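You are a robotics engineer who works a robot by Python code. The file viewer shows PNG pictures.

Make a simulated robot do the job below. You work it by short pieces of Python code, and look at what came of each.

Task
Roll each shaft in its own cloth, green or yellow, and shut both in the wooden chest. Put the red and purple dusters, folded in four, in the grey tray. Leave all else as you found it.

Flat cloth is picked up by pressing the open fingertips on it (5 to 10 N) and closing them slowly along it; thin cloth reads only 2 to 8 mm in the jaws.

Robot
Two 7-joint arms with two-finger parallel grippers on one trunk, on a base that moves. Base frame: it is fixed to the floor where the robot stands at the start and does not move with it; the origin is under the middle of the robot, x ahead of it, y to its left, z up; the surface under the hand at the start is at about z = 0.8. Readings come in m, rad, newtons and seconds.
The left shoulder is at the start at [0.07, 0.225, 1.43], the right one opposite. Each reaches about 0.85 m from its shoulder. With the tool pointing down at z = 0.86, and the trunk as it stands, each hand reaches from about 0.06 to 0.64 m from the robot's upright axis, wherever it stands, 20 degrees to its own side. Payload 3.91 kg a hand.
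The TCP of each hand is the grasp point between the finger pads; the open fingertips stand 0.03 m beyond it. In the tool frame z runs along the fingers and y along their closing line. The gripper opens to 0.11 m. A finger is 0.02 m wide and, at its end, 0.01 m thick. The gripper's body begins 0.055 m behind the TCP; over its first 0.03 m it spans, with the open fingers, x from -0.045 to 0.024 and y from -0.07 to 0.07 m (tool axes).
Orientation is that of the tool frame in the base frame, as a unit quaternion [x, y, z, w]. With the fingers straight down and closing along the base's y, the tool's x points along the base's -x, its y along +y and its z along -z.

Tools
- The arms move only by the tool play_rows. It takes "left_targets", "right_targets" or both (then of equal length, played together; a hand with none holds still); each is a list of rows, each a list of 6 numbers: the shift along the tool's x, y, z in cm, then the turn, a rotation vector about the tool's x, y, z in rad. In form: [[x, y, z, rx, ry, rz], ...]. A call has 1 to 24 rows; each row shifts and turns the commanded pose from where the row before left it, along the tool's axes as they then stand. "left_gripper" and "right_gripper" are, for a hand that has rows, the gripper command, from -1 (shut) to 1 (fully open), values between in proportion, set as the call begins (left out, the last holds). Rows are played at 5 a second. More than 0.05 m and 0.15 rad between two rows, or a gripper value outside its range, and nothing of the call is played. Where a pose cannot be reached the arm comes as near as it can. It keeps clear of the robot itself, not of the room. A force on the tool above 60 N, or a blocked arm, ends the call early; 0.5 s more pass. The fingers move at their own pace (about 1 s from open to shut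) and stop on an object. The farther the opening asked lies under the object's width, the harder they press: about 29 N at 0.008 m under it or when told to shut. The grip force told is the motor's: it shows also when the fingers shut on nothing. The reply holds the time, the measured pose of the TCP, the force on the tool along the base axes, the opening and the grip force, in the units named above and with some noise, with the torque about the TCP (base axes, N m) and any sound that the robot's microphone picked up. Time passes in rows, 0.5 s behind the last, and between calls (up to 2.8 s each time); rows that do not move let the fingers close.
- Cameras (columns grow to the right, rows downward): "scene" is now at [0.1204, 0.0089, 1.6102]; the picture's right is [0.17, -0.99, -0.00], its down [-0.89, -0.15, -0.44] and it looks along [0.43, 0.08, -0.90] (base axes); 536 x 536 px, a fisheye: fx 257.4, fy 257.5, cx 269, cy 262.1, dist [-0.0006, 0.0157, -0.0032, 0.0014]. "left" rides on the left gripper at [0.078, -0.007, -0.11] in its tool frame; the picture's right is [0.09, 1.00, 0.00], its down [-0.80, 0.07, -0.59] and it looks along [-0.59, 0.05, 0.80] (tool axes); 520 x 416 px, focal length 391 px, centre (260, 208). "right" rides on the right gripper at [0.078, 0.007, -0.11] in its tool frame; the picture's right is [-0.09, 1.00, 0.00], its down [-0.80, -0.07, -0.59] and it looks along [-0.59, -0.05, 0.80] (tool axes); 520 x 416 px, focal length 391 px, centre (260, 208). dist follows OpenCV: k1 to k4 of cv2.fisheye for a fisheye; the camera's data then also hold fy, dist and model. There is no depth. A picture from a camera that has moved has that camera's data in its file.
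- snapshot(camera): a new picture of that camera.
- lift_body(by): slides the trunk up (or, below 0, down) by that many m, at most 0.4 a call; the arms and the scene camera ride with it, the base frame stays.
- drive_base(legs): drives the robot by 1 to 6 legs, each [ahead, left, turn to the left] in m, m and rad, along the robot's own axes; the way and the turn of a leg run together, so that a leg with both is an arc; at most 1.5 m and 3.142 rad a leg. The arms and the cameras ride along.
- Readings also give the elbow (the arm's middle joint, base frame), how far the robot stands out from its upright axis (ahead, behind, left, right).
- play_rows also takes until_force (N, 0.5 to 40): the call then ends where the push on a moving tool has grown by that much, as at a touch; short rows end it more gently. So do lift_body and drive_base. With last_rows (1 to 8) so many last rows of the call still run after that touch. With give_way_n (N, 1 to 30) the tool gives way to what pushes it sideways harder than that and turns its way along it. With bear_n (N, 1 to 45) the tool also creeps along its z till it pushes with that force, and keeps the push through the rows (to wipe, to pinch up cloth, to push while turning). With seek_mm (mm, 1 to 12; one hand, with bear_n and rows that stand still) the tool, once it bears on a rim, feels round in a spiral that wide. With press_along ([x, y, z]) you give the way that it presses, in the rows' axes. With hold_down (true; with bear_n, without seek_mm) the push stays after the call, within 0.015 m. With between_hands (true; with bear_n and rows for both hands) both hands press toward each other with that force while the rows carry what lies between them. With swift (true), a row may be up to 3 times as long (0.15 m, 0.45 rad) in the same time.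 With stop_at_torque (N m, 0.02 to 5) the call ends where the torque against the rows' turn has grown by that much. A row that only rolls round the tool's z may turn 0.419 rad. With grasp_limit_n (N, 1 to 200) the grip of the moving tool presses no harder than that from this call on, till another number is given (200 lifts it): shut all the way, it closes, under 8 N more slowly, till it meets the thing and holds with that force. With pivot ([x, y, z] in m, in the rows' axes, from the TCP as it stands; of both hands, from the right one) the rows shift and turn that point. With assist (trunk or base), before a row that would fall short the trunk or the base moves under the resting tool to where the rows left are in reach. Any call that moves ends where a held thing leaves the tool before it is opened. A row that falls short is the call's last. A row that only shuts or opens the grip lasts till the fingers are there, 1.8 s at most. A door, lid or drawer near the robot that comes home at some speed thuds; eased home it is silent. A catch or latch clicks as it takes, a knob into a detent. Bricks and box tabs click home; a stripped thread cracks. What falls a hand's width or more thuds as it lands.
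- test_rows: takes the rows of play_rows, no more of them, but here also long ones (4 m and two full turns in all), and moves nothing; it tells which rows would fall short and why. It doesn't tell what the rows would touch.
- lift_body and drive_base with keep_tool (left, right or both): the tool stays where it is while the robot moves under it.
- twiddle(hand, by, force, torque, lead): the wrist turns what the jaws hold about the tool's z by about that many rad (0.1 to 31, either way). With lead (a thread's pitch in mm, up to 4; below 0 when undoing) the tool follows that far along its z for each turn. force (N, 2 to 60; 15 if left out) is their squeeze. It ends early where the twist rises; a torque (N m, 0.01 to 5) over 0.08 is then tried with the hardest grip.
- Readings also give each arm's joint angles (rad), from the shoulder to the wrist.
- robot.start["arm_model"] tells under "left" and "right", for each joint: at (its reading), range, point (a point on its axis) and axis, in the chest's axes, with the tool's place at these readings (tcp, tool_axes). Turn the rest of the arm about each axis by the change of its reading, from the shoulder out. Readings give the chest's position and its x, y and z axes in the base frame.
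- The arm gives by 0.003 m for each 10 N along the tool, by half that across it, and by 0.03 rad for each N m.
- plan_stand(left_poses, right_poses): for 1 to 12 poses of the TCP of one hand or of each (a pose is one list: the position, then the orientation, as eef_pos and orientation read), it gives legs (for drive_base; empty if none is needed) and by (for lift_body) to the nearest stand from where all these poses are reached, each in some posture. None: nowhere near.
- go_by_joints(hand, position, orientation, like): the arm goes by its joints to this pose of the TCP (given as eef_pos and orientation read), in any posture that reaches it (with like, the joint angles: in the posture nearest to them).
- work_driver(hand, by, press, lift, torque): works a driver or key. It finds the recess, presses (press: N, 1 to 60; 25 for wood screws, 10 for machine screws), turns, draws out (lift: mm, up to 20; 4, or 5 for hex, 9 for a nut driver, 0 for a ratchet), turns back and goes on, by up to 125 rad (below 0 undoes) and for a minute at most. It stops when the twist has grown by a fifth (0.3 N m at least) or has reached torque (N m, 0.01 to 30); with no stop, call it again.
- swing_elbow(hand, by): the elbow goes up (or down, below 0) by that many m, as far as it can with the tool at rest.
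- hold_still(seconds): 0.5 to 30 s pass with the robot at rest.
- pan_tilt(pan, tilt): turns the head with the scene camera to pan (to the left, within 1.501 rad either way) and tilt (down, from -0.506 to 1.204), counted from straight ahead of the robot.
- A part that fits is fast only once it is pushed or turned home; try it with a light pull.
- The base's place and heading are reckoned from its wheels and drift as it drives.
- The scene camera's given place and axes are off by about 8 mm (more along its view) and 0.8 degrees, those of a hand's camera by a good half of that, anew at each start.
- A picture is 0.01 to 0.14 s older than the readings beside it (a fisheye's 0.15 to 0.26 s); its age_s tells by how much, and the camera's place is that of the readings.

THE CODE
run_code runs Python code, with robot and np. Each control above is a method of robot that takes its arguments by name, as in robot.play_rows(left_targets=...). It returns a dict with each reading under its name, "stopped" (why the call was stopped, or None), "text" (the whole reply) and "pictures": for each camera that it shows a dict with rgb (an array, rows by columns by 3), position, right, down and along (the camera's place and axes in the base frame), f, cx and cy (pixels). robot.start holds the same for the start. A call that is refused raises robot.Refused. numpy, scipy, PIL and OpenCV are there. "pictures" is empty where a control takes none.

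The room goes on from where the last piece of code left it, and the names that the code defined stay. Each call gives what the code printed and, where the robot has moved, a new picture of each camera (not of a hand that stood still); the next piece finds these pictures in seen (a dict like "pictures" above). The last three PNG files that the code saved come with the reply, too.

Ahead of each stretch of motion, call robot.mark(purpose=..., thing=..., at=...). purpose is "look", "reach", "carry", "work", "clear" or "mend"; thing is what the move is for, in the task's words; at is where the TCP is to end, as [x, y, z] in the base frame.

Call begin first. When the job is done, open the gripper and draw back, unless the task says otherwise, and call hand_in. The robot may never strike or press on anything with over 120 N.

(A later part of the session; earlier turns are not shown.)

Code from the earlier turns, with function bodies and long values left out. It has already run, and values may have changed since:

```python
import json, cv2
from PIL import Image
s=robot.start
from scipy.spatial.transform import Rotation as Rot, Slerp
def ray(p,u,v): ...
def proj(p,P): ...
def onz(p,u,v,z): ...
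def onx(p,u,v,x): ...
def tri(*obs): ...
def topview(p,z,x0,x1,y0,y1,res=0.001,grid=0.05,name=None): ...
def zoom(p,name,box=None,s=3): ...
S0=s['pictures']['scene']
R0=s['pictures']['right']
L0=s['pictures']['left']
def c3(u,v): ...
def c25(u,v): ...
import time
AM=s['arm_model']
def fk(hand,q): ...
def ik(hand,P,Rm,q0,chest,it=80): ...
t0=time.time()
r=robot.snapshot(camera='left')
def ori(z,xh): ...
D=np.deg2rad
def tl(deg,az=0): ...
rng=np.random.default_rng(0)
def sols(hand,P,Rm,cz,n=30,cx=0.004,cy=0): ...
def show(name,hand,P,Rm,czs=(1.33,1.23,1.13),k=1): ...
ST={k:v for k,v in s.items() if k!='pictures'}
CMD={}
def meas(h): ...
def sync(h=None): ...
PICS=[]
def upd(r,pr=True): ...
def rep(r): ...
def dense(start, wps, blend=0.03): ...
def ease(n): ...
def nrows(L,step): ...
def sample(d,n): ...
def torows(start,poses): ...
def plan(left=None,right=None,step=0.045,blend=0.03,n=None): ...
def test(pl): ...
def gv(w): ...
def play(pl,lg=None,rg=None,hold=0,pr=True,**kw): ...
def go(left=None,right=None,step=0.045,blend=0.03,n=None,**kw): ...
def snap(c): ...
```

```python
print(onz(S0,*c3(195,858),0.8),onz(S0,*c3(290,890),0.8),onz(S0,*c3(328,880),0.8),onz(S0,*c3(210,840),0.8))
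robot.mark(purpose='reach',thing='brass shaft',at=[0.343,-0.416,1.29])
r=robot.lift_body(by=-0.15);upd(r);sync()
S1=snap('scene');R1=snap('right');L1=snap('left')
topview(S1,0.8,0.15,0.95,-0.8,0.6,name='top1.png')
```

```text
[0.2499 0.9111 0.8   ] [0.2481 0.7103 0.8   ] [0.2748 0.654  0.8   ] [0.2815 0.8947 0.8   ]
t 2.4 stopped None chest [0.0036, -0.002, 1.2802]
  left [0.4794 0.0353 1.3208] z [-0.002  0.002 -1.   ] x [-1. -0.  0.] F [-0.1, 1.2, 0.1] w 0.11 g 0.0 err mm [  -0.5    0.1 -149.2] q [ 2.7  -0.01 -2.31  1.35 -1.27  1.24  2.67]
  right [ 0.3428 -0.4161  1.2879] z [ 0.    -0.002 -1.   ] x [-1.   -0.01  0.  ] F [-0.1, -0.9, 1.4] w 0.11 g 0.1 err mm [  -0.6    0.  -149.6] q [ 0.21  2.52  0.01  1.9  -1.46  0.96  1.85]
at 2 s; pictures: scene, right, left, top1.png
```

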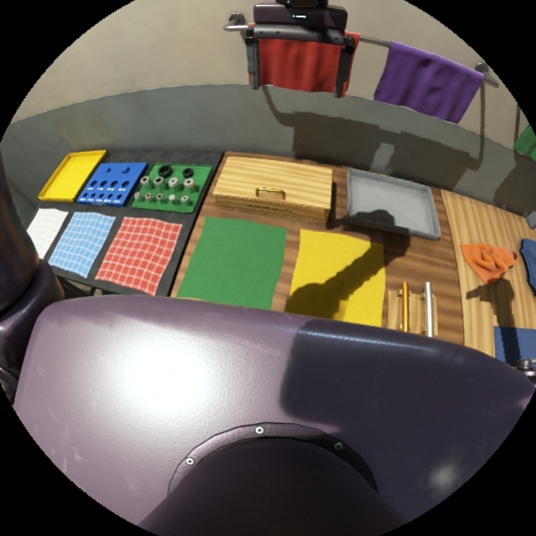

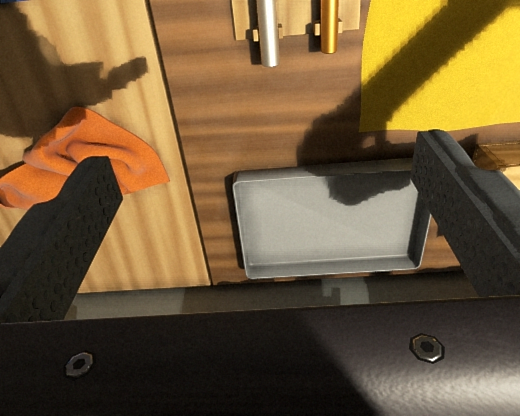

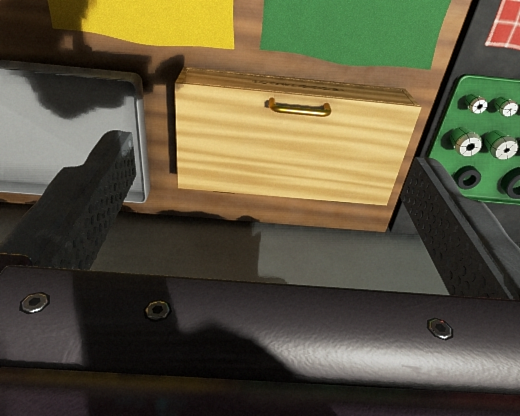

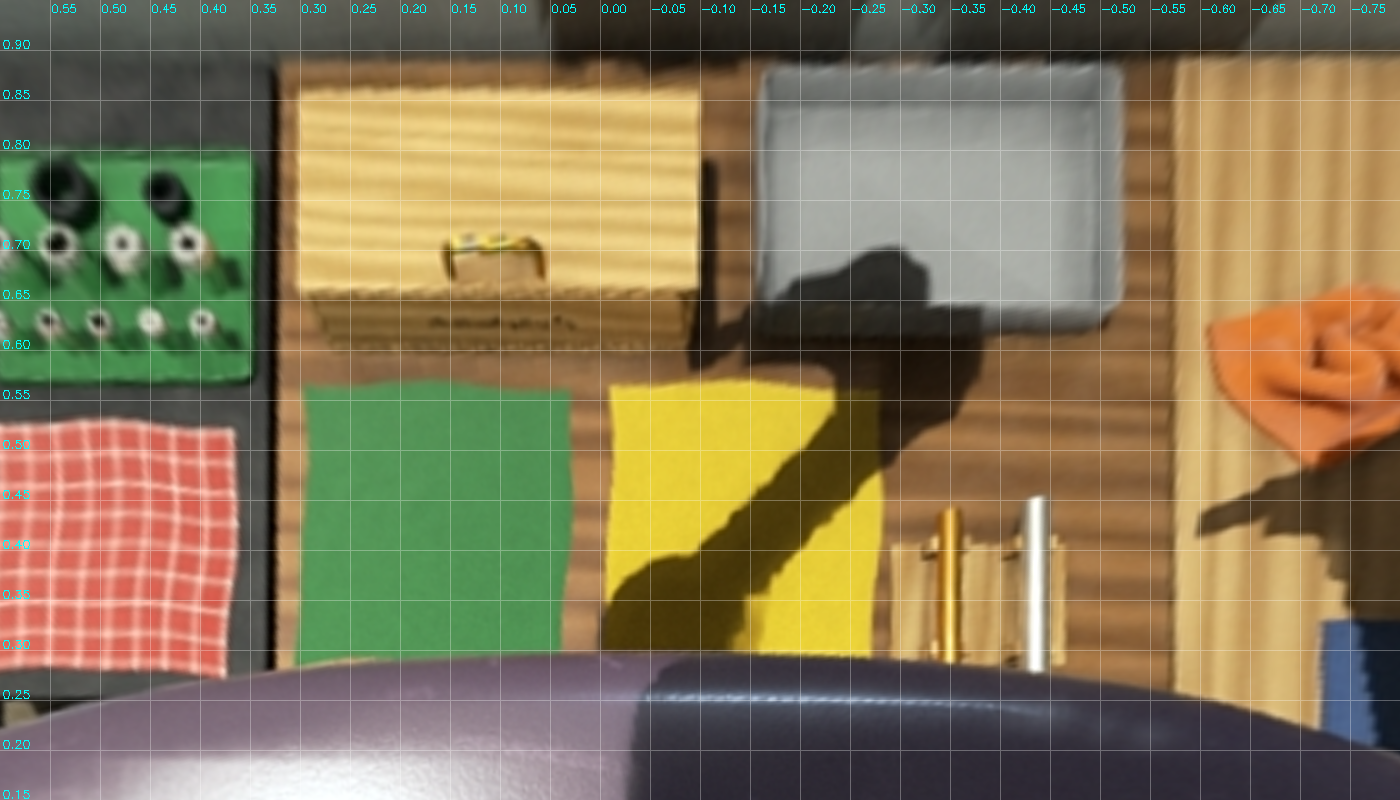

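```python
DN=ori([0,0,-1],[-1,0,0]);LO=ori([0,0,-1],[0,1,0]);RO=ori([0,0,-1],[0,-1,0])
pl=plan(left=[([0.33,0.02,1.04],LO)],right=[([0.33,-0.335,0.98],DN)])
print(len(pl['left']))
r=test(pl);print({k:v for k,v in r.items() if k!='text'})
```

```text
15
test: every row is in reach
{'stopped': None, 'every row is in reach': '', 'pictures': {}}
at 2 s; pictures: scene
```

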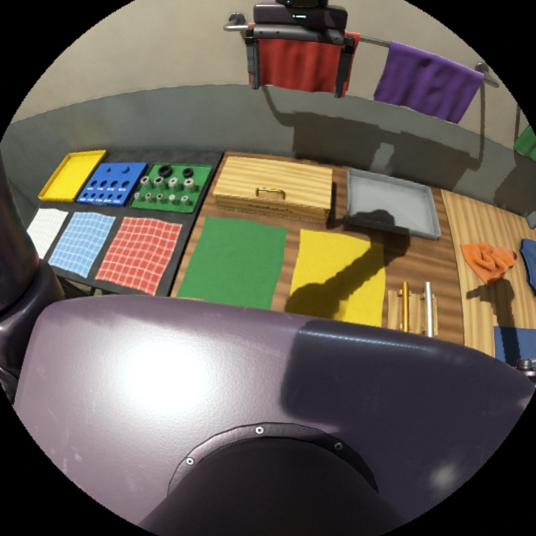

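```python
robot.mark(purpose='reach',thing='brass shaft',at=[0.33,-0.335,0.98])
r=play(pl,rg=0.06)
print(r['pictures'].keys())
```

```text
t 6.6 stopped None chest [0.0039, -0.0019, 1.2796]
  left [0.3292 0.021  1.0397] z [ 0.001 -0.004 -1.   ] x [ 0.  1. -0.] F [0.4, -0.8, -0.4] w 0.11 g 0.0 err mm [-0.8  1.  -0.3] q [ 2.35  0.15 -2.17  2.21 -0.77  0.38  1.97]
  right [ 0.3292 -0.3337  0.9806] z [ 0.002  0.004 -1.   ] x [-1.  0. -0.] F [1.5, 1.4, 1.3] w 0.0597 g 0.0 err mm [-0.8  1.3  0.6] q [-0.39  2.07  0.04  2.31 -0.97  0.08  2.45]
  >> left joints allow a turn about the tool's z of: [4.363, -1.047] | right joints allow a turn about the tool's z of: [0.524, -5.585]
dict_keys([])
at 7 s; pictures: scene, right, left
```

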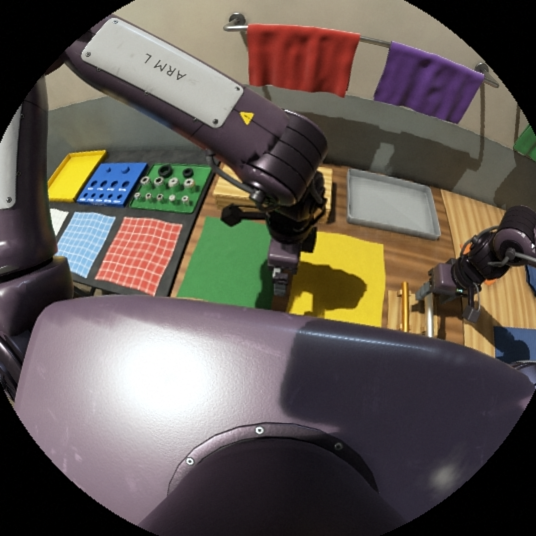

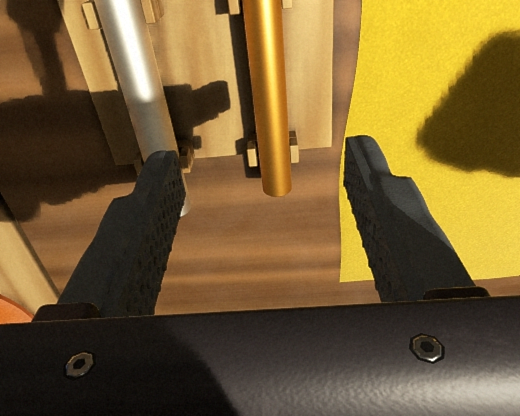

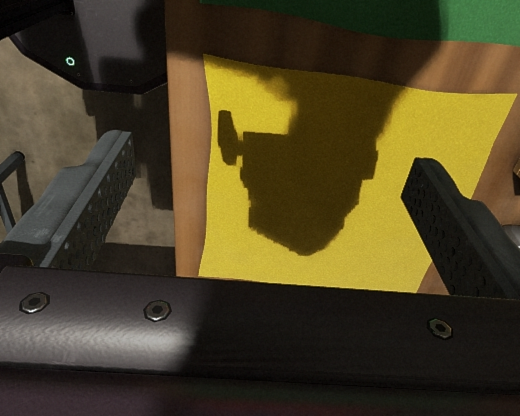

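```python
L2=seen['left'];R2=seen['right'];S2=seen['scene']
Image.fromarray(np.clip(255*(L2['rgb']/255.)**0.6,0,255).astype(np.uint8)).resize((1560,1248),Image.BICUBIC).save('a.png')
zoom(R2,'b.png',None,3)
zoom(R1,'c.png',(200,0,440,180),6)
```

```text
at 7 s; pictures: a.png, b.png, c.png
```

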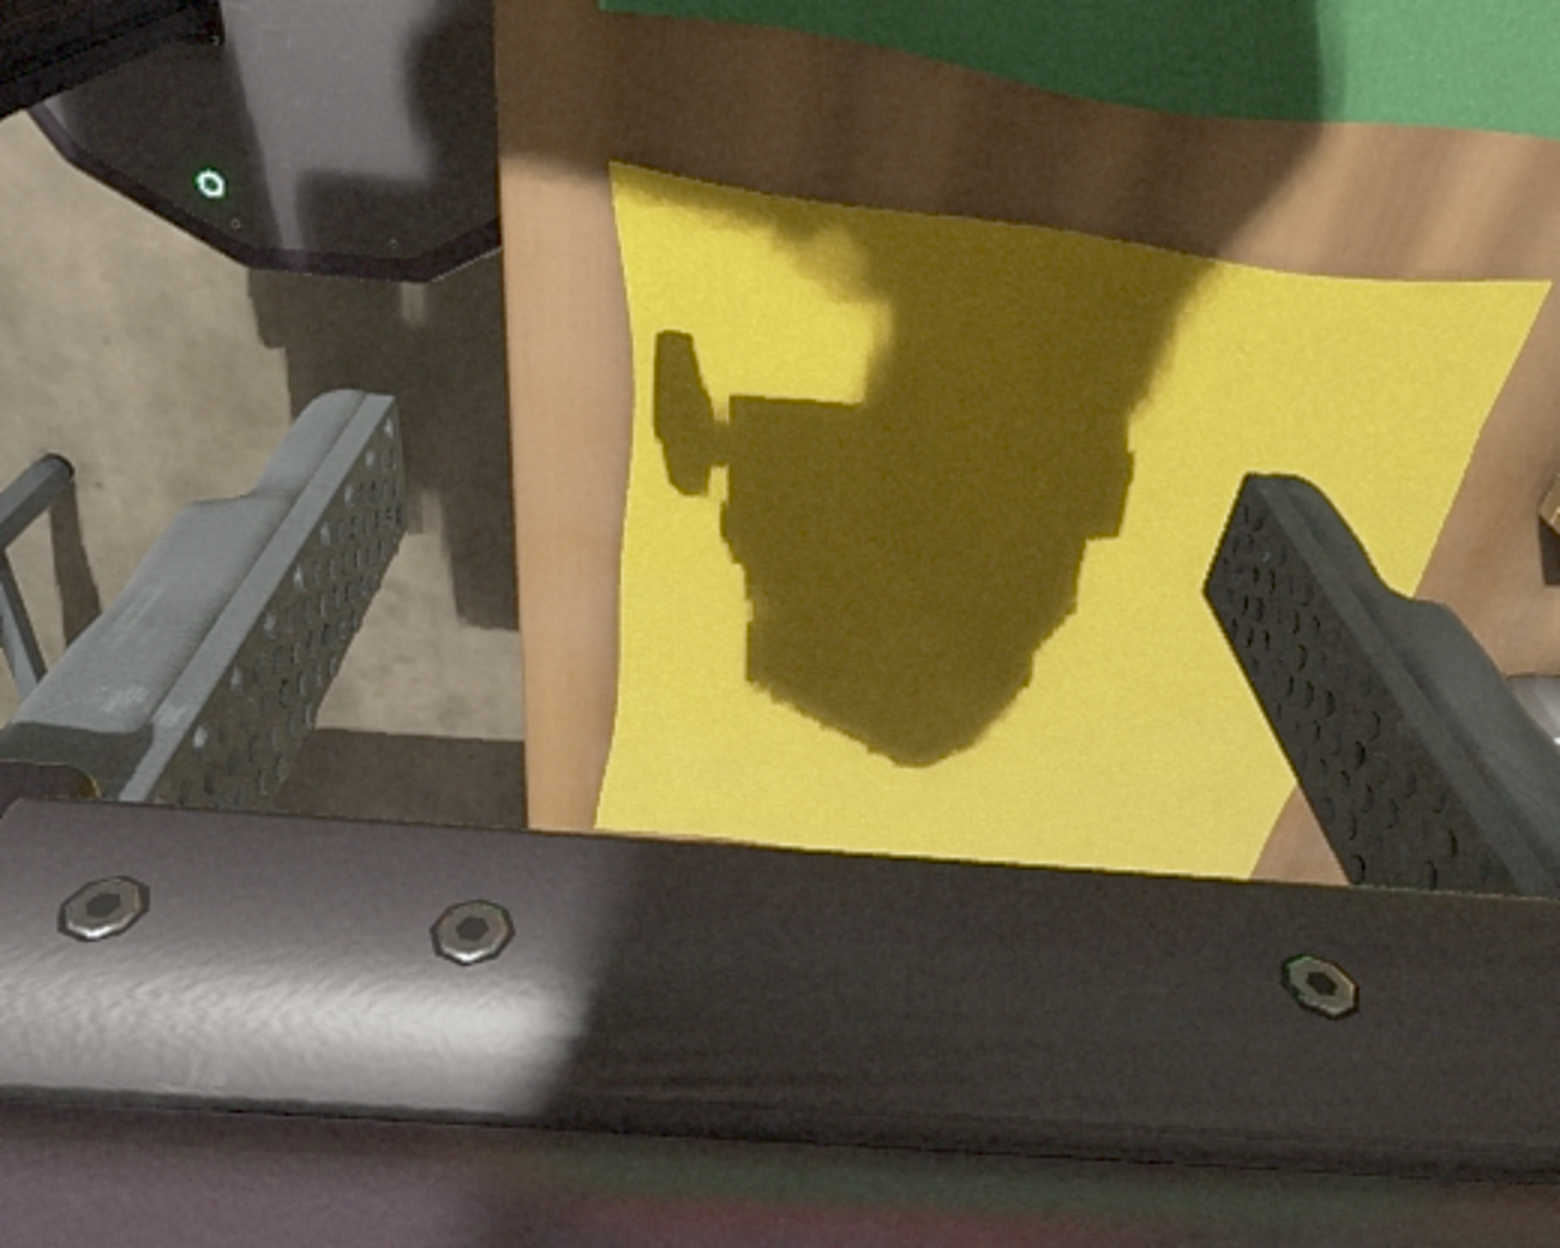

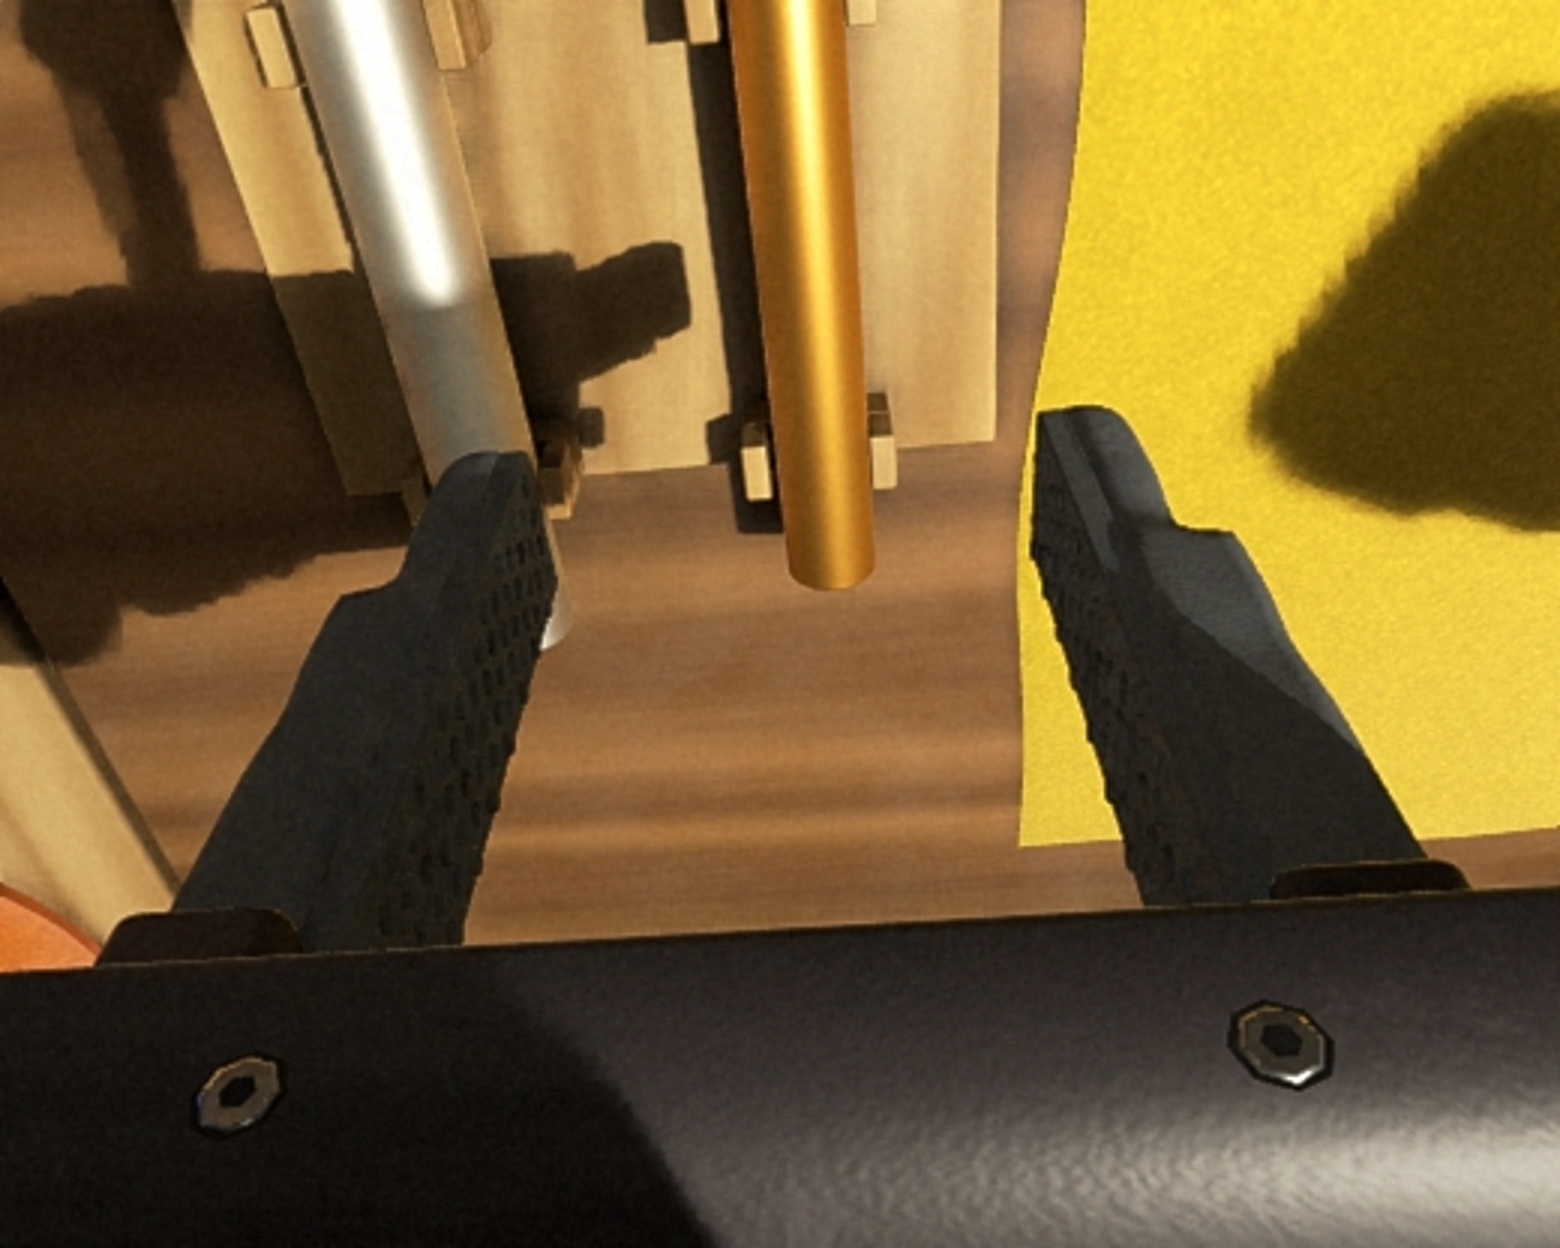

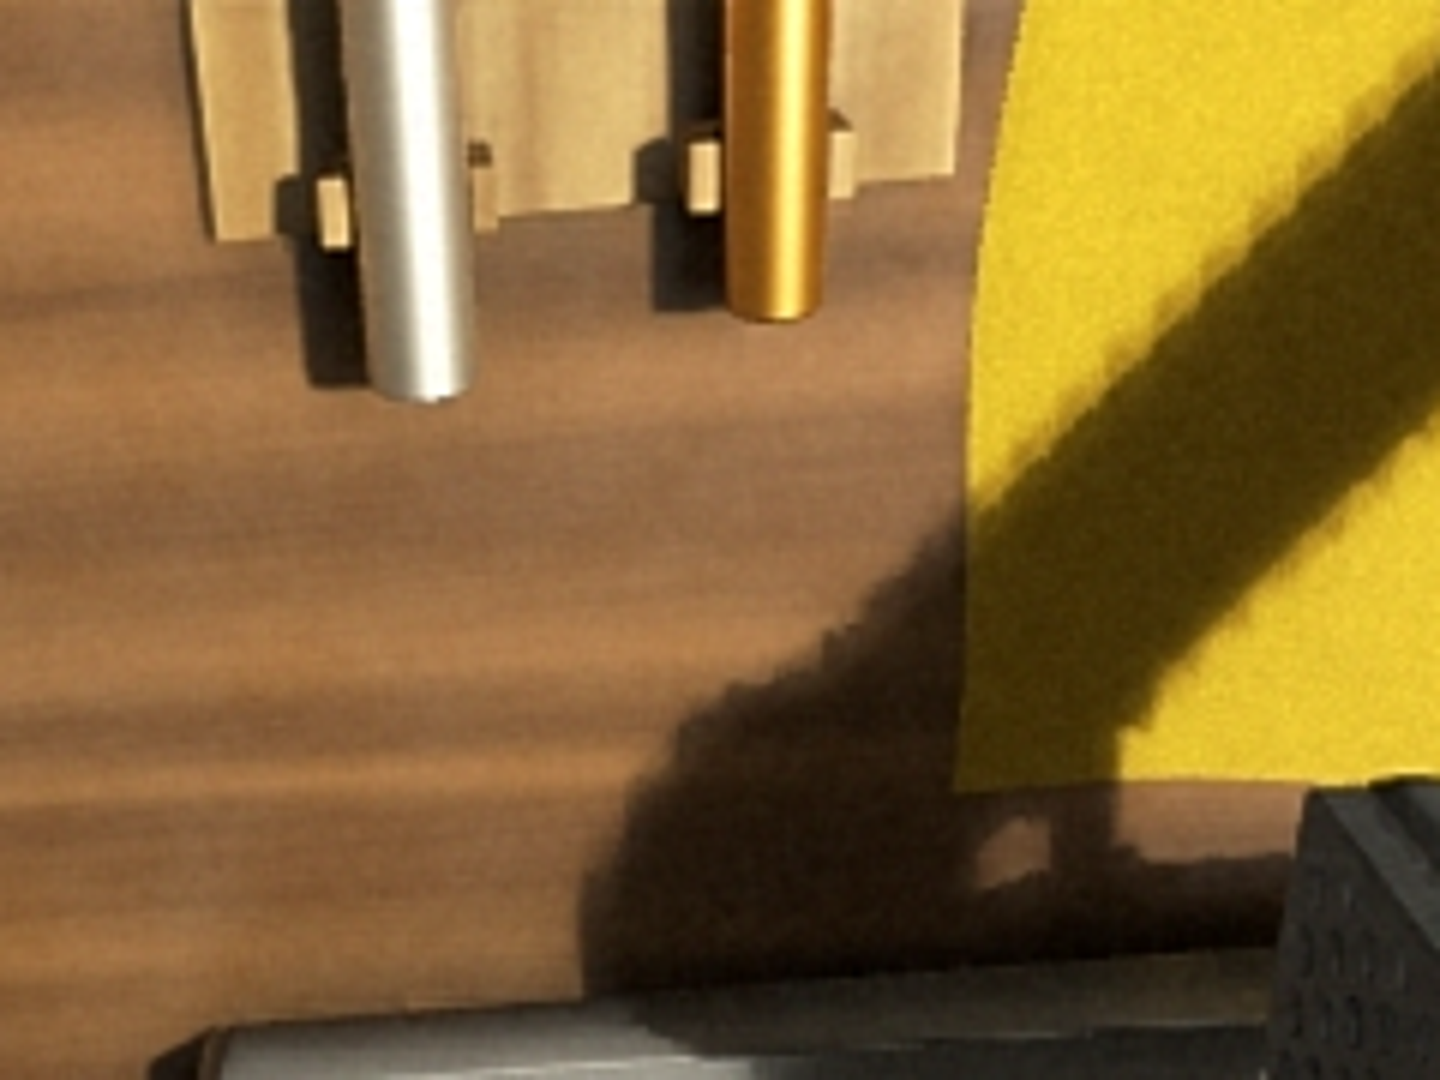

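```python
from scipy.optimize import least_squares
CAL={'scene':np.zeros(6),'left':np.zeros(6),'right':np.zeros(6)}
def cal(p,c,v=None):
    v=CAL[c] if v is None else v
    M=np.stack([p['right'],p['down'],p['along']],1);M2=M@Rot.from_rotvec(v[3:]).as_matrix()
    q=dict(p);q['position']=np.array(p['position'])+M@v[:3];q['right'],q['down'],q['along']=M2.T
    return q
def c6(u,v,x0,y0,s=6): return ((u+.5)/s-.5+x0,(v+.5)/s-.5+y0)
def subpix(p,u,v,w=4):
    g=p['rgb'].astype(np.float32);best=None
    ch=max(range(3),key=lambda k:g[int(v)-w:int(v)+w+1,int(u)-w:int(u)+w+1,k].std())
    c=np.array([[[u,v]]],np.float32)
    cv2.cornerSubPix(np.ascontiguousarray(g[:,:,ch]),c,(w,w),(-1,-1),(3,30,0.01))
    c=c[0,0]
    return (float(c[0]),float(c[1])) if np.hypot(c[0]-u,c[1]-v)<2 else (u,v)
OBS={}
def ob(n,c,p,uv,sp=True): OBS.setdefault(n,[]).append((c,p,subpix(p,*uv,3) if sp and 5<uv[1]<400 and 5<uv[0]<514 else uv))
ob('Yfl','scene',S0,c3(890,758));ob('Yfl','right',R0,c25(1218,222));ob('Yfl','left',L0,c25(597,69));ob('Yfl','left',L1,(234,48.5));ob('Yfl','left',L2,c3(1551,281));ob('Yfl','scene',S1,(301,229))
ob('Yfr','scene',S0,c3(1106,796));ob('Yfr','right',R0,c25(859,246));ob('Yfr','left',L0,c25(220,24));ob('Yfr','right',R1,c6(955,792,200,0));ob('Yfr','right',R2,c3(1020,846));ob('Yfr','left',L1,(53,23))
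ob('Gfr','scene',S0,c3(856,757));ob('Gfr','right',R0,c25(1272,212));ob('Gfr','left',L0,c25(652,71));ob('Gfr','left',L1,(261,49.5));ob('Gfr','scene',S1,(287,227.5))
ob('Gfl','scene',S0,c3(641,722));ob('Gfl','left',L0,c25(1007,113));ob('Gfl','left',L1,(431,69));ob('Gfl','scene',S1,(202,216))
ob('Lnr','scene',S0,c3(968,708));ob('Lnr','right',R0,c25(1147,314));ob('Lnr','left',L0,c25(477,135));ob('Lnr','left',L1,(175,83))
ob('Lnl','scene',S0,c3(663,665));ob('Lnl','left',L0,c25(983,187));ob('Lnl','left',L1,(421,107))
ob('Lfl','scene',S0,c3(698,556));ob('Lfl','left',L0,c25(920,406));ob('Lfl','left',L1,(386,205));ob('Lfl','scene',S1,(227,156))
ob('Lfr','scene',S0,c3(975,595));ob('Lfr','left',L0,c25(478,366));ob('Lfr','left',L1,(178,187));ob('Lfr','scene',S1,(333,166))
ob('Rfl','right',R0,c25(853,24));ob('Rfl','right',R1,c6(953,174,200,0));ob('Rfl','right',R2,c3(994,439))
ob('Rfr','right',R0,c25(602,47));ob('Rfr','right',R1,c6(217,242,200,0));ob('Rfr','right',R2,c3(349,495))
ob('Bend','right',R0,c25(792,73),False);ob('Bend','right',R1,c6(777,322,200,0),False);ob('Bend','right',R2,c3(833,589),False)
def toolcam(p,pos,q):
    R=Rot.from_quat(q).as_matrix();t=dict(p)
    t['position']=R.T@(np.array(p['position'])-pos)
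    for k in('right','down','along'): t[k]=R.T@np.array(p[k])
    return t
TC={'left':toolcam(L0,s['left_eef_pos'],s['left_orientation']),'right':toolcam(R0,s['right_eef_pos'],s['right_orientation'])}
FING=[('right',.0597,[c3(527,452),c3(557,578),c3(1037,411),c3(1031,548)]),('right',.11,[c25(272,391),c25(307,492),c25(1043,330),c25(1027,450)]),('left',.11,[c3(392,396),c3(408,527),c3(1247,475),c3(1203,592)])]
def fpts(w,a=(.01,0,.03)): return np.array([[a[0],-w/2-a[1],a[2]],[-a[0],-w/2-a[1],a[2]],[a[0],w/2+a[1],a[2]],[-a[0],w/2+a[1],a[2]]])
for c,w,uv in FING: print((proj(TC[c],fpts(w))-uv).round(1).tolist())
TABLE=['Yfl','Yfr','Gfr','Gfl'];ZT=None
def bundle():
    names=list(OBS);X0=[tri(*[(p,*uv) for c,p,uv in OBS[n]])[0] for n in names]
    def res(x):
        cv={c:x[6*i:6*i+6] for i,c in enumerate(CAL)};a=x[18:21];zt=x[21];X=x[22:].reshape(-1,3);r=[]
        for c in cv:
            k=1.6 if c=='scene' else 1
            r+=list(cv[c][:3]/(0.003*k))+list(cv[c][3:]/(D(.35)*k))
        r+=list((a-[.01,0,.03])/.0007)
        if ZT: r.append((zt-ZT)/.001)
        for n,P in zip(names,X):
            for c,p,uv in OBS[n]: r+=list((proj(cal(p,c,cv[c]),P)[0]-uv)/0.7)
            if n in TABLE: r.append((P[2]-zt)/.001)
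        for c,w,uv in FING: r+=list(((proj(cal(TC[c],c,cv[c]),fpts(w,a))-uv)/1.5).ravel())
        return np.array(r)
    o=least_squares(res,np.r_[np.zeros(18),.01,0,.03,.8,np.ravel(X0)],loss='soft_l1',x_scale=0.01)
    for i,c in enumerate(CAL): CAL[c]=o.x[6*i:6*i+6];print(c,(CAL[c][:3]*1000).round(1),np.rad2deg(CAL[c][3:]).round(2))
    print('finger',o.x[18:21],'zt',o.x[21],'cost',o.cost)
    for n,P in zip(names,o.x[22:].reshape(-1,3)): print(n,P,[float(np.linalg.norm(proj(cal(p,c),P)[0]-uv).round(1)) for c,p,uv in OBS[n]])
bundle()
```

```text
[[7.8, -8.6], [7.4, -8.2], [-10.1, -7.1], [-9.4, -8.7]]
[[12.4, -9.3], [12.4, -8.0], [-15.8, -7.5], [-15.5, -10.6]]
[[-10.1, -7.8], [-9.6, -6.8], [-16.7, -11.5], [-15.9, -9.0]]
scene [-0.3  2.1 -0.9] [ 0.13 -0.49 -0.02]
left [-5.7 -2.3  0.5] [ 0.37  0.18 -0.41]
right [-1.  -4.  11.5] [0.21 0.25 0.03]
finger [0.0096 0.0011 0.0297] zt 0.8043427846981931 cost 32.5892358060927
Yfl [ 0.5578 -0.0021  0.8043] [0.1, 0.4, 0.2, 0.4, 0.4, 0.7]
Yfr [ 0.5539 -0.2727  0.8045] [0.3, 0.7, 0.1, 0.2, 1.0, 4.8]
Gfr [0.5548 0.0369 0.8043] [0.2, 0.5, 0.3, 0.0, 0.8]
Gfl [0.5576 0.3067 0.8043] [1.2, 0.0, 0.2, 2.2]
Lnr [ 0.5914 -0.0793  0.886 ] [0.4, 0.2, 0.4, 0.5]
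Lnl [0.5922 0.2764 0.8832] [0.9, 0.3, 0.1]
Lfl [0.7711 0.2777 0.8795] [1.3, 0.0, 0.2, 0.3]
Lfr [ 0.7621 -0.0781  0.8926] [1.4, 0.5, 0.4, 1.4]
Rfl [ 0.3973 -0.2852  0.8118] [0.6, 0.5, 0.1]
Rfr [ 0.3987 -0.4536  0.8097] [0.2, 0.9, 0.3]
Bend [ 0.4181 -0.3286  0.8423] [0.5, 0.5, 0.0]
at 7 s; pictures: none, as the robot has not moved
```

```python
l=cal(L2,'left');r_=cal(R2,'right')
for uv in[(611,161),(633,330),(628,500),(618,690),(597,828),(1551,281),(1250,878),(601,8),(497,10),(527,828)]: print(uv,onz(l,*c3(*uv),0.803))
print('brass',[onz(r_,*c3(*uv),0.833) for uv in[(727,0),(846,0),(787,565),(876,560)]])
print('steel',[onz(r_,*c3(*uv),0.833) for uv in[(283,0),(421,0),(425,455),(527,430)]])
print('posts',[onz(r_,*c3(*uv),0.838) for uv in[(705,42),(862,25),(760,499),(885,488),(283,88),(455,68)]])
print('yside',[onz(r_,*c3(*uv),0.803) for uv in[(1085,0),(1060,250),(1020,500),(1020,846)]])
sc=cal(S1,'scene')
topview(sc,0.84,0.2,0.5,-0.5,-0.2,res=0.0004,grid=0.02,name='a.png')
```

```text
(611, 161) [0.2768 0.0061 0.803 ]
(633, 330) [ 0.284  -0.0436  0.803 ]
(628, 500) [ 0.2835 -0.1042  0.803 ]
(618, 690) [ 0.2811 -0.1879  0.803 ]
(597, 828) [ 0.2732 -0.2637  0.803 ]
(1551, 281) [ 0.5583 -0.0022  0.803 ]
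(1250, 878) [ 0.5552 -0.2679  0.803 ]
(601, 8) [0.2739 0.0447 0.803 ]
(497, 10) [0.2466 0.0417 0.803 ]
(527, 828) [ 0.2441 -0.2664  0.803 ]
brass [array([ 0.2894, -0.3399,  0.833 ]), array([ 0.2914, -0.3178,  0.833 ]), array([ 0.4162, -0.3396,  0.833 ]), array([ 0.4168, -0.3173,  0.833 ])]
steel [array([ 0.282 , -0.4223,  0.833 ]), array([ 0.2843, -0.3967,  0.833 ]), array([ 0.3775, -0.4214,  0.833 ]), array([ 0.3734, -0.3962,  0.833 ])]
posts [array([ 0.2953, -0.3446,  0.838 ]), array([ 0.2951, -0.3153,  0.838 ]), array([ 0.3938, -0.3441,  0.838 ]), array([ 0.3936, -0.3146,  0.838 ]), array([ 0.296 , -0.4254,  0.838 ]), array([ 0.2955, -0.392 ,  0.838 ])]
yside [array([ 0.3004, -0.2664,  0.803 ]), array([ 0.3532, -0.2689,  0.803 ]), array([ 0.4209, -0.2762,  0.803 ]), array([ 0.5569, -0.272 ,  0.803 ])]
at 7 s; pictures: a.png
```

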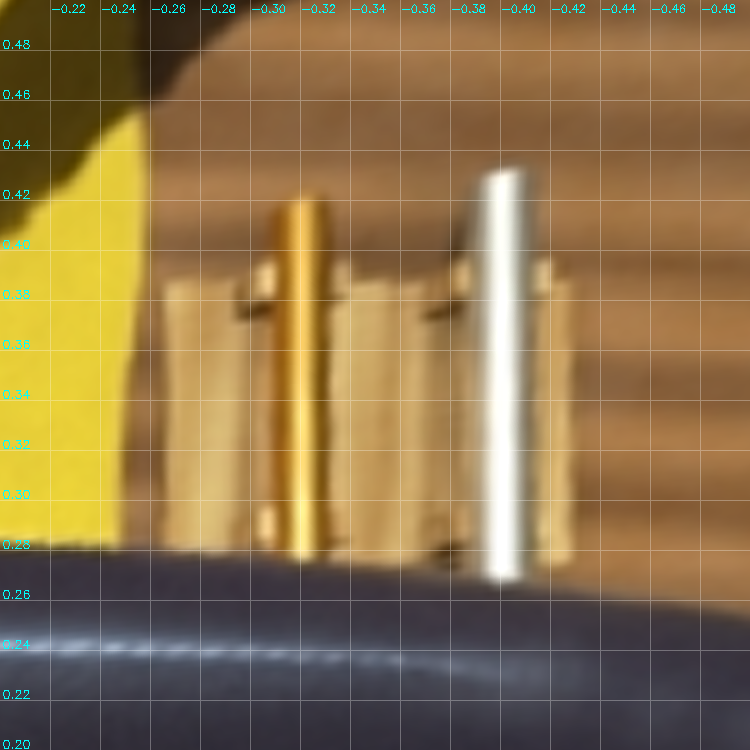

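```python
robot.mark(purpose='reach',thing='brass shaft',at=[0.3385,-0.3287,0.852])
r=go(right=[([0.3385,-0.3287,0.90],DN),([0.3385,-0.3287,0.852],DN)],step=0.035)
def grip(lg=None,rg=None,n=1,pr=True,**kw):
    a={}
    if lg is not None: a['left_targets']=[[0]*6]*n;a['left_gripper']=gv(lg)
    if rg is not None: a['right_targets']=[[0]*6]*n;a['right_gripper']=gv(rg)
    return upd(robot.play_rows(**a,**kw),pr)
r=grip(rg=0)
```

```text
t 8.3 stopped None chest [0.0044, -0.0019, 1.2796]
  left [0.3292 0.021  1.0397] z [ 0.001 -0.001 -1.   ] x [ 0.  1. -0.] F [0.4, -0.8, -0.4] w 0.11 g 0.0 err mm [-0.8  1.  -0.3] q [ 2.36  0.15 -2.17  2.21 -0.77  0.38  1.97]
  right [ 0.338  -0.3273  0.8522] z [ 0.002  0.004 -1.   ] x [-1.  0. -0.] F [0.5, -1.7, -0.1] w 0.0597 g 0.0 err mm [-0.5  1.4  0.2] q [-1.08  2.17  0.26  2.07 -0.65 -0.13  2.43]
  >> right joints allow a turn about the tool's z of: [0.524, -5.585]
t 9.2 stopped None chest [0.0044, -0.0026, 1.2796]
  left [0.3293 0.0205 1.0396] z [ 0.001 -0.001 -1.   ] x [ 0.  1. -0.] F [0.3, -0.5, -0.3] w 0.11 g 0.0 err mm [-0.7  0.5 -0.4] q [ 2.35  0.15 -2.17  2.21 -0.77  0.38  1.97]
  right [ 0.3375 -0.3287  0.8523] z [-0.    -0.002 -1.   ] x [-1.  0. -0.] F [3.2, -4.5, 0.1] w 0.0215 g 29.1 err mm [-1.   0.   0.3] q [-1.08  2.18  0.26  2.07 -0.66 -0.13  2.43]
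  >> right joints allow a turn about the tool's z of: [0.524, -5.585]
at 9 s; pictures: scene, right
```

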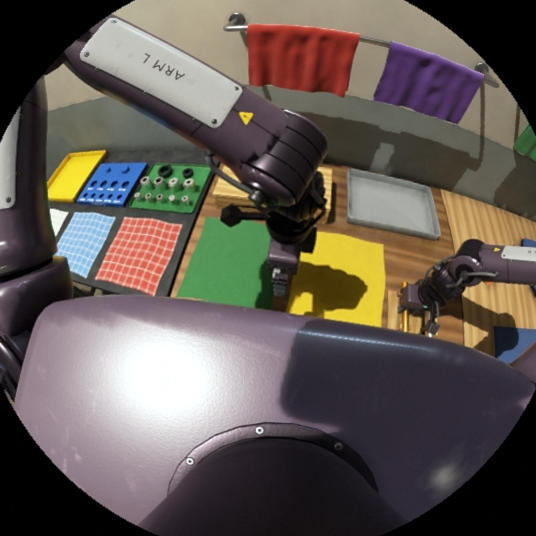

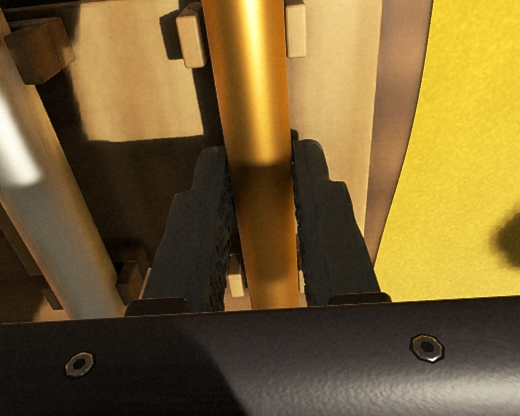

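```python
pl=plan(right=[([0.3385,-0.3287,0.895],DN),([0.365,-0.132,0.88],RO),([0.365,-0.132,0.847],RO)],left=[([0.31,0.045,0.93],LO)],blend=0.025)
r=test(pl)
if 'every row' in r['text']:
    robot.mark(purpose='carry',thing='brass shaft',at=[0.365,-0.132,0.835])
    r=play(pl,lg=0.03)
```

```text
test: right hand would fall short: row 11, 12, 13, 14, 15, 16, 17 (row 11: joint 1, 2 at its end (1 is at the shoulder); short by 0.007 m and 0.052 rad; another posture of the arm reaches the last pose; with assist the robot looks for a place from which the rows are in reach)
at 9 s; pictures: scene
```

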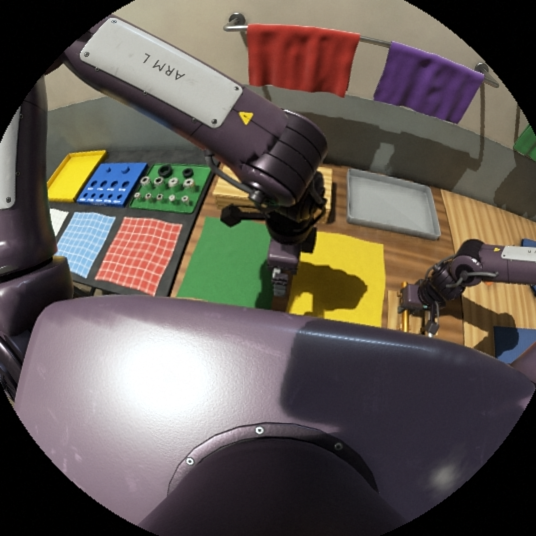

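```python
ch=np.array(ST['chest position'])
q0=np.array(ST['right_joint angles'])
q1,e=ik('right',[0.3385,-0.3287,0.93],DN,q0,ch);print(q1,e)
o=sols('right',[0.365,-0.132,0.92],RO,ch[2],80)
for m,q,el,w in o:
    if q[0]>0.5 and q[1]<1.5:
        T=[fk('right',q1+(q-q1)*t) for t in np.linspace(0,1,9)]
        print(round(m,2),q.round(2),el.round(2),'z',np.round([a[0][2]+ch[2] for a in T],2),'x',np.round([a[0][0] for a in T],2),'tilt',np.round(max(np.rad2deg(np.arccos(-a[1][2,2])) for a in T)))
```

```text
[-0.7348  2.0941  0.1873  2.2011 -0.8585 -0.0148  2.4407] 4.9926218718595975e-06
code14:9: RuntimeWarning: invalid value encountered in arccos
  print(round(m,2),q.round(2),el.round(2),'z',np.round([a[0][2]+ch[2] for a in T],2),'x',np.round([a[0][0] for a in T],2),'tilt',np.round(max(np.rad2deg(np.arccos(-a[1][2,2])) for a in T)))
0.28 [ 1.65  0.66 -2.02  2.08 -1.19 -0.13  1.38] [ 0.32 -0.39  1.29] z [0.93 0.93 0.92 0.9  0.89 0.9  0.91 0.91 0.92] x [0.33 0.33 0.32 0.32 0.33 0.33 0.33 0.34 0.36] tilt nan
0.05 [ 2.06  0.36 -2.52  2.12 -0.71  0.05  1.56] [ 0.33 -0.32  1.4 ] z [0.93 0.93 0.91 0.91 0.92 0.94 0.94 0.92 0.92] x [0.33 0.33 0.33 0.34 0.34 0.32 0.3  0.3  0.36] tilt nan
at 9 s; pictures: none, as the robot has not moved
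```

```python
def quat(R): return [float(v) for v in Rot.from_matrix(R).as_quat()]
def gj(h,P,R,like=None,pr=True):
    kw=dict(hand=h,position=[float(v) for v in P],orientation=quat(R))
    if like is not None: kw['like']=[float(v) for v in like]
    r=robot.go_by_joints(**kw);CMD[h]=(np.array(P,float),R);upd(r,pr)
    if r['stopped']: sync(h)
    return r
robot.mark(purpose='carry',thing='brass shaft',at=[0.365,-0.132,0.835])
r=go(right=[([0.3385,-0.3287,0.945],DN)],step=0.035)
if not r['stopped'] and r['right_grip_width']>0.015:
    r=gj('right',[0.365,-0.132,0.93],RO,[1.4,0.8,-1.8,2.08,-1.15,-0.25,1.25])
```

```text
t 10.4 stopped None chest [0.0045, -0.0022, 1.2801]
  left [0.3296 0.0209 1.0396] z [ 0.001 -0.001 -1.   ] x [ 0.  1. -0.] F [0.2, -1.3, -0.7] w 0.11 g 0.1 err mm [-0.4  0.9 -0.4] q [ 2.35  0.15 -2.17  2.21 -0.77  0.38  1.97]
  right [ 0.3377 -0.3271  0.9458] z [-0.002  0.    -1.   ] x [-1.  0.  0.] F [0.8, -0.8, -3.7] w 0.0215 g 28.8 err mm [-0.8  1.6  0.8] q [-0.64  2.09  0.15  2.25 -0.89  0.01  2.46]
  >> right joints allow a turn about the tool's z of: [0.524, -5.585]
Traceback (most recent call last):
  File "code15", line 12, in <module>
    r=gj('right',[0.365,-0.132,0.93],RO,[1.4,0.8,-1.8,2.08,-1.15,-0.25,1.25])
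  File "code15", line 6, in gj
    r=robot.go_by_joints(**kw);CMD[h]=(np.array(P,float),R);upd(r,pr)
Refused: it found no way there; nothing moved
at 10 s; pictures: scene, right
```

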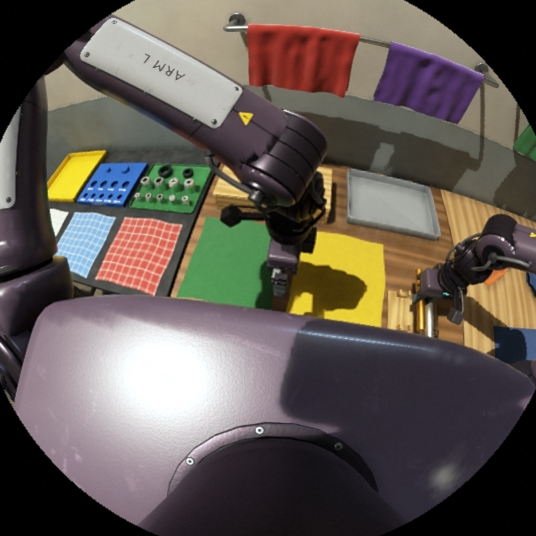

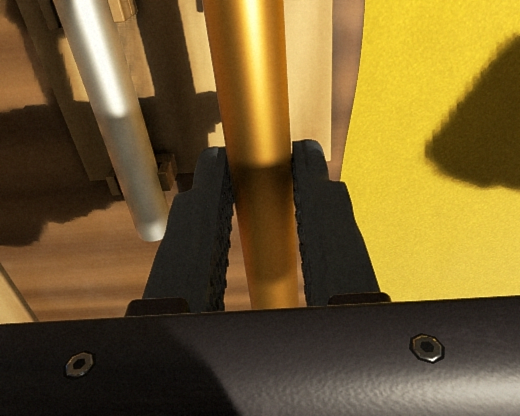

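```python
for P,like in [([0.365,-0.18,0.92],[1.2,0.9,-1.7,2.1,-1.15,-0.25,1.1]),([0.375,-0.22,0.92],[1.0,1.1,-1.5,2.1,-1.15,-0.25,1.0])]:
    try:
        r=gj('right',P,RO,like);break
    except robot.Refused as e: print(P,e)
```

```text
[0.365, -0.18, 0.92] it found no way there; nothing moved
t 15.0 stopped None chest [0.005, -0.0017, 1.2797]
  left [0.33   0.0212 1.0394] z [ 0.001 -0.001 -1.   ] x [ 0.  1. -0.] F [0.2, -0.1, -1.7] w 0.11 g 0.1 err mm [ 0.   1.2 -0.6] q [ 2.36  0.15 -2.17  2.21 -0.76  0.38  1.97]
  right [ 0.3749 -0.2203  0.9203] z [-0.003  0.    -1.   ] x [-0.01 -1.    0.  ] F [0.5, -0.6, -4.9] w 0.0215 g 28.8 err mm [-0.1 -0.3  0.3] q [ 1.3   1.01 -1.59  2.08 -1.42 -0.25  1.06]
at 15 s; pictures: scene, right
```

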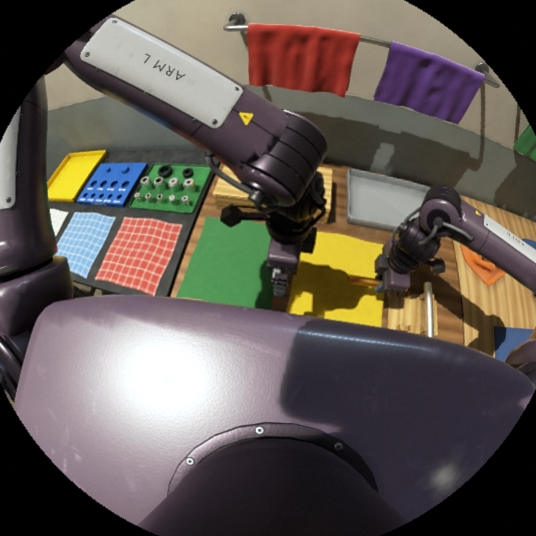

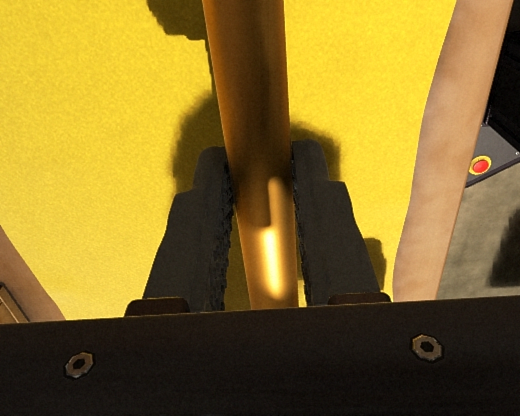

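```python
YC=-0.132
pl=plan(right=[([0.365,YC,0.875],RO),([0.365,YC,0.847],RO)],left=[([0.31,0.045,0.93],LO)],blend=0.025,step=0.035)
r=test(pl)
def LOt(a): return ori(tl(a,-90),[0,1,0])
def ROt(a): return ori(tl(a,90),[0,-1,0])
for a,d in[(0,.105),(0,.08),(0,.06),(10,.06),(20,.06)]:
    print(a,d)
    test(plan(right=[([0.295,YC-.105,0.835],ROt(a)),([0.37,YC-d,0.84],ROt(a)),([0.56,YC-d,0.86],ROt(a))],left=[([0.295,YC+.105,0.835],LOt(a)),([0.37,YC+d,0.84],LOt(a)),([0.56,YC+d,0.86],LOt(a))]))
```

```text
test: every row is in reach
0 0.105
test: every row is in reach
0 0.08
test: every row is in reach
0 0.06
test: left hand would fall short: row 14 (row 14: the arm would meet the robot's body; short by 0.006 m and 0.0 rad; the last pose is in reach with the trunk moved by -0.05 m; with assist the robot looks for a place from which the rows are in reach)
10 0.06
test: every row is in reach
20 0.06
test: every row is in reach
at 15 s; pictures: scene
```

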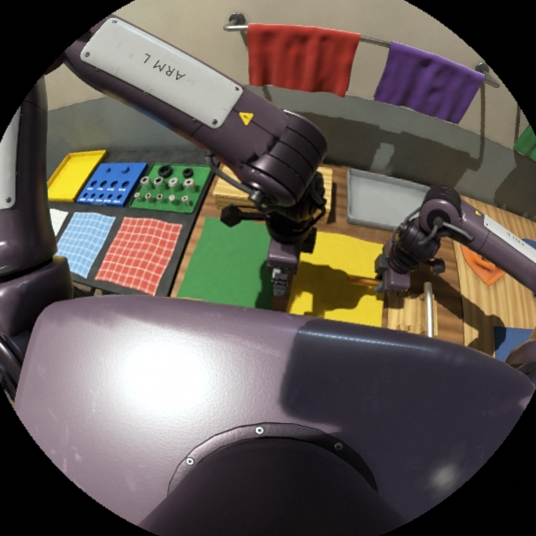

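```python
robot.mark(purpose='carry',thing='brass shaft',at=[0.365,YC,0.835])
r=play(pl,lg=0.028)
r=go(right=[([0.365,YC,0.828],RO)],n=8,until_force=6)
```

```text
t 16.5 stopped None chest [0.0057, -0.0011, 1.2809]
  left [0.3096 0.0462 0.9289] z [-0.001 -0.001 -1.   ] x [ 0.  1. -0.] F [0.6, -0.8, 1.1] w 0.0276 g 0.0 err mm [-0.4  1.2 -1.1] q [ 2.07  0.07 -2.35  2.19 -0.7   0.04  1.93]
  right [ 0.3652 -0.1324  0.8472] z [-0.001  0.001 -1.   ] x [ 0. -1. -0.] F [-0.9, 0.3, -6.1] w 0.0215 g 29.0 err mm [ 0.2 -0.4  0.2] q [ 1.32  0.66 -1.88  1.92 -1.2  -0.34  1.22]
  >> left joints allow a turn about the tool's z of: [5.061, -1.222] | right joints allow a turn about the tool's z of: [1.745, -4.538]
t 18.5 stopped stopped in row 7 (right hand): the force on the tool changed by as much as was asked; the commanded pose now lies on the row's line, as far along as the tool got chest [0.0053, -0.0011, 1.2807]
  left [0.3096 0.0464 0.9291] z [ 0.  0. -1.] x [0. 1. 0.] F [0.8, -0.6, 1.3] w 0.0276 g 0.1 err mm [-0.4  1.4 -0.9] q [ 2.07  0.07 -2.35  2.19 -0.7   0.04  1.93]
  right [ 0.3653 -0.1311  0.8329] z [-0.003 -0.    -1.   ] x [ 0. -1. -0.] F [1.6, -0.7, -3.5] w 0.0215 g 28.9 err mm [0.3 0.9 4.9] q [ 1.29  0.65 -1.89  1.89 -1.17 -0.36  1.2 ]
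  >> right joints allow a turn about the tool's z of: [1.92, -4.363] | stopped in row 7 (right hand): the force on the tool changed by as much as was asked; the commanded pose now lies on the row's line, as far along as the tool got
at 19 s; pictures: scene, right, left
```

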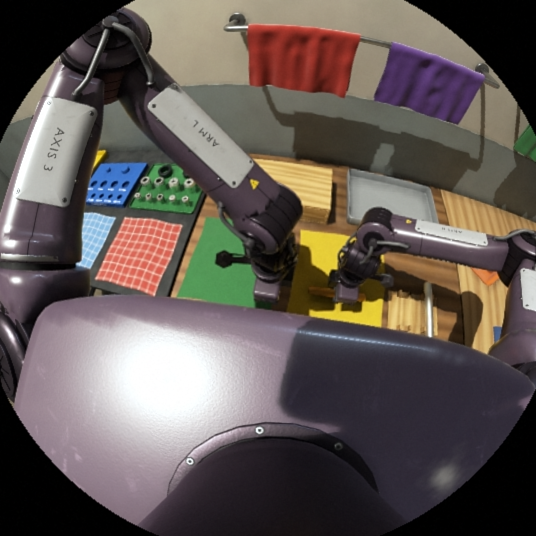

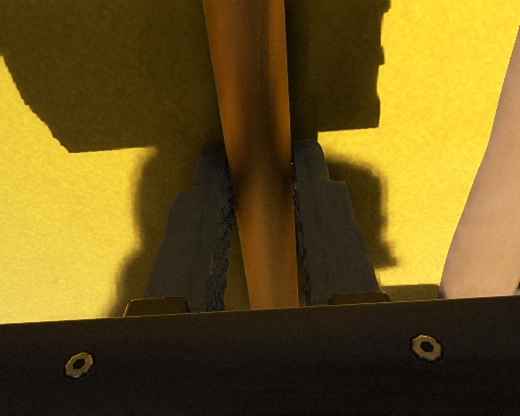

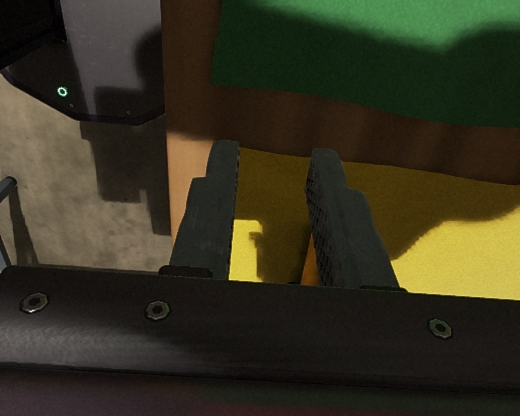

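```python
robot.mark(purpose='clear',thing='brass shaft',at=[0.365,YC,0.87])
r=grip(rg=0.03,n=3)
robot.mark(purpose='reach',thing='yellow cloth',at=[0.297,YC-.105,0.845])
r=go(right=[([0.365,YC,0.872],RO),([0.31,YC-.09,0.868],RO),([0.297,YC-.105,0.846],RO)],left=[([0.303,YC+.105,0.87],LO),([0.303,YC+.105,0.846],LO)],step=0.03,blend=0.015)
```

```text
t 19.7 stopped None chest [0.0049, -0.0009, 1.2808]
  left [0.3094 0.0465 0.9292] z [-0.    -0.003 -1.   ] x [ 0.  1. -0.] F [1.0, -0.6, 1.4] w 0.0276 g 0.1 err mm [-0.6  1.5 -0.8] q [ 2.07  0.07 -2.35  2.19 -0.7   0.04  1.93]
  right [ 0.3652 -0.1311  0.8331] z [-0.004  0.001 -1.   ] x [ 0. -1. -0.] F [1.2, -0.5, 0.1] w 0.0304 g 0.2 err mm [-0.1  0.   0.2] q [ 1.29  0.65 -1.89  1.88 -1.17 -0.36  1.19]
  >> right joints allow a turn about the tool's z of: [1.92, -4.363]
t 22.0 stopped None chest [0.0043, -0.002, 1.2826]
  left [ 0.302  -0.0261  0.8455] z [ 0.  0. -1.] x [0. 1. 0.] F [0.4, 0.1, 0.2] w 0.0276 g 0.1 err mm [-1.   0.9 -0.5] q [ 1.64 -0.08 -2.25  1.85 -0.89 -0.1   1.86]
  right [ 0.2966 -0.2377  0.8459] z [-0.004  0.001 -1.   ] x [ 0. -1. -0.] F [-0.7, -2.7, 3.3] w 0.0304 g 0.1 err mm [-0.4 -0.7 -0.1] q [ 1.28  1.11 -1.95  2.17 -1.09 -0.45  0.96]
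  >> left joints allow a turn about the tool's z of: [1.745, -1.396] | right joints allow a turn about the tool's z of: [2.094, -4.014]
at 22 s; pictures: scene, right, left
```

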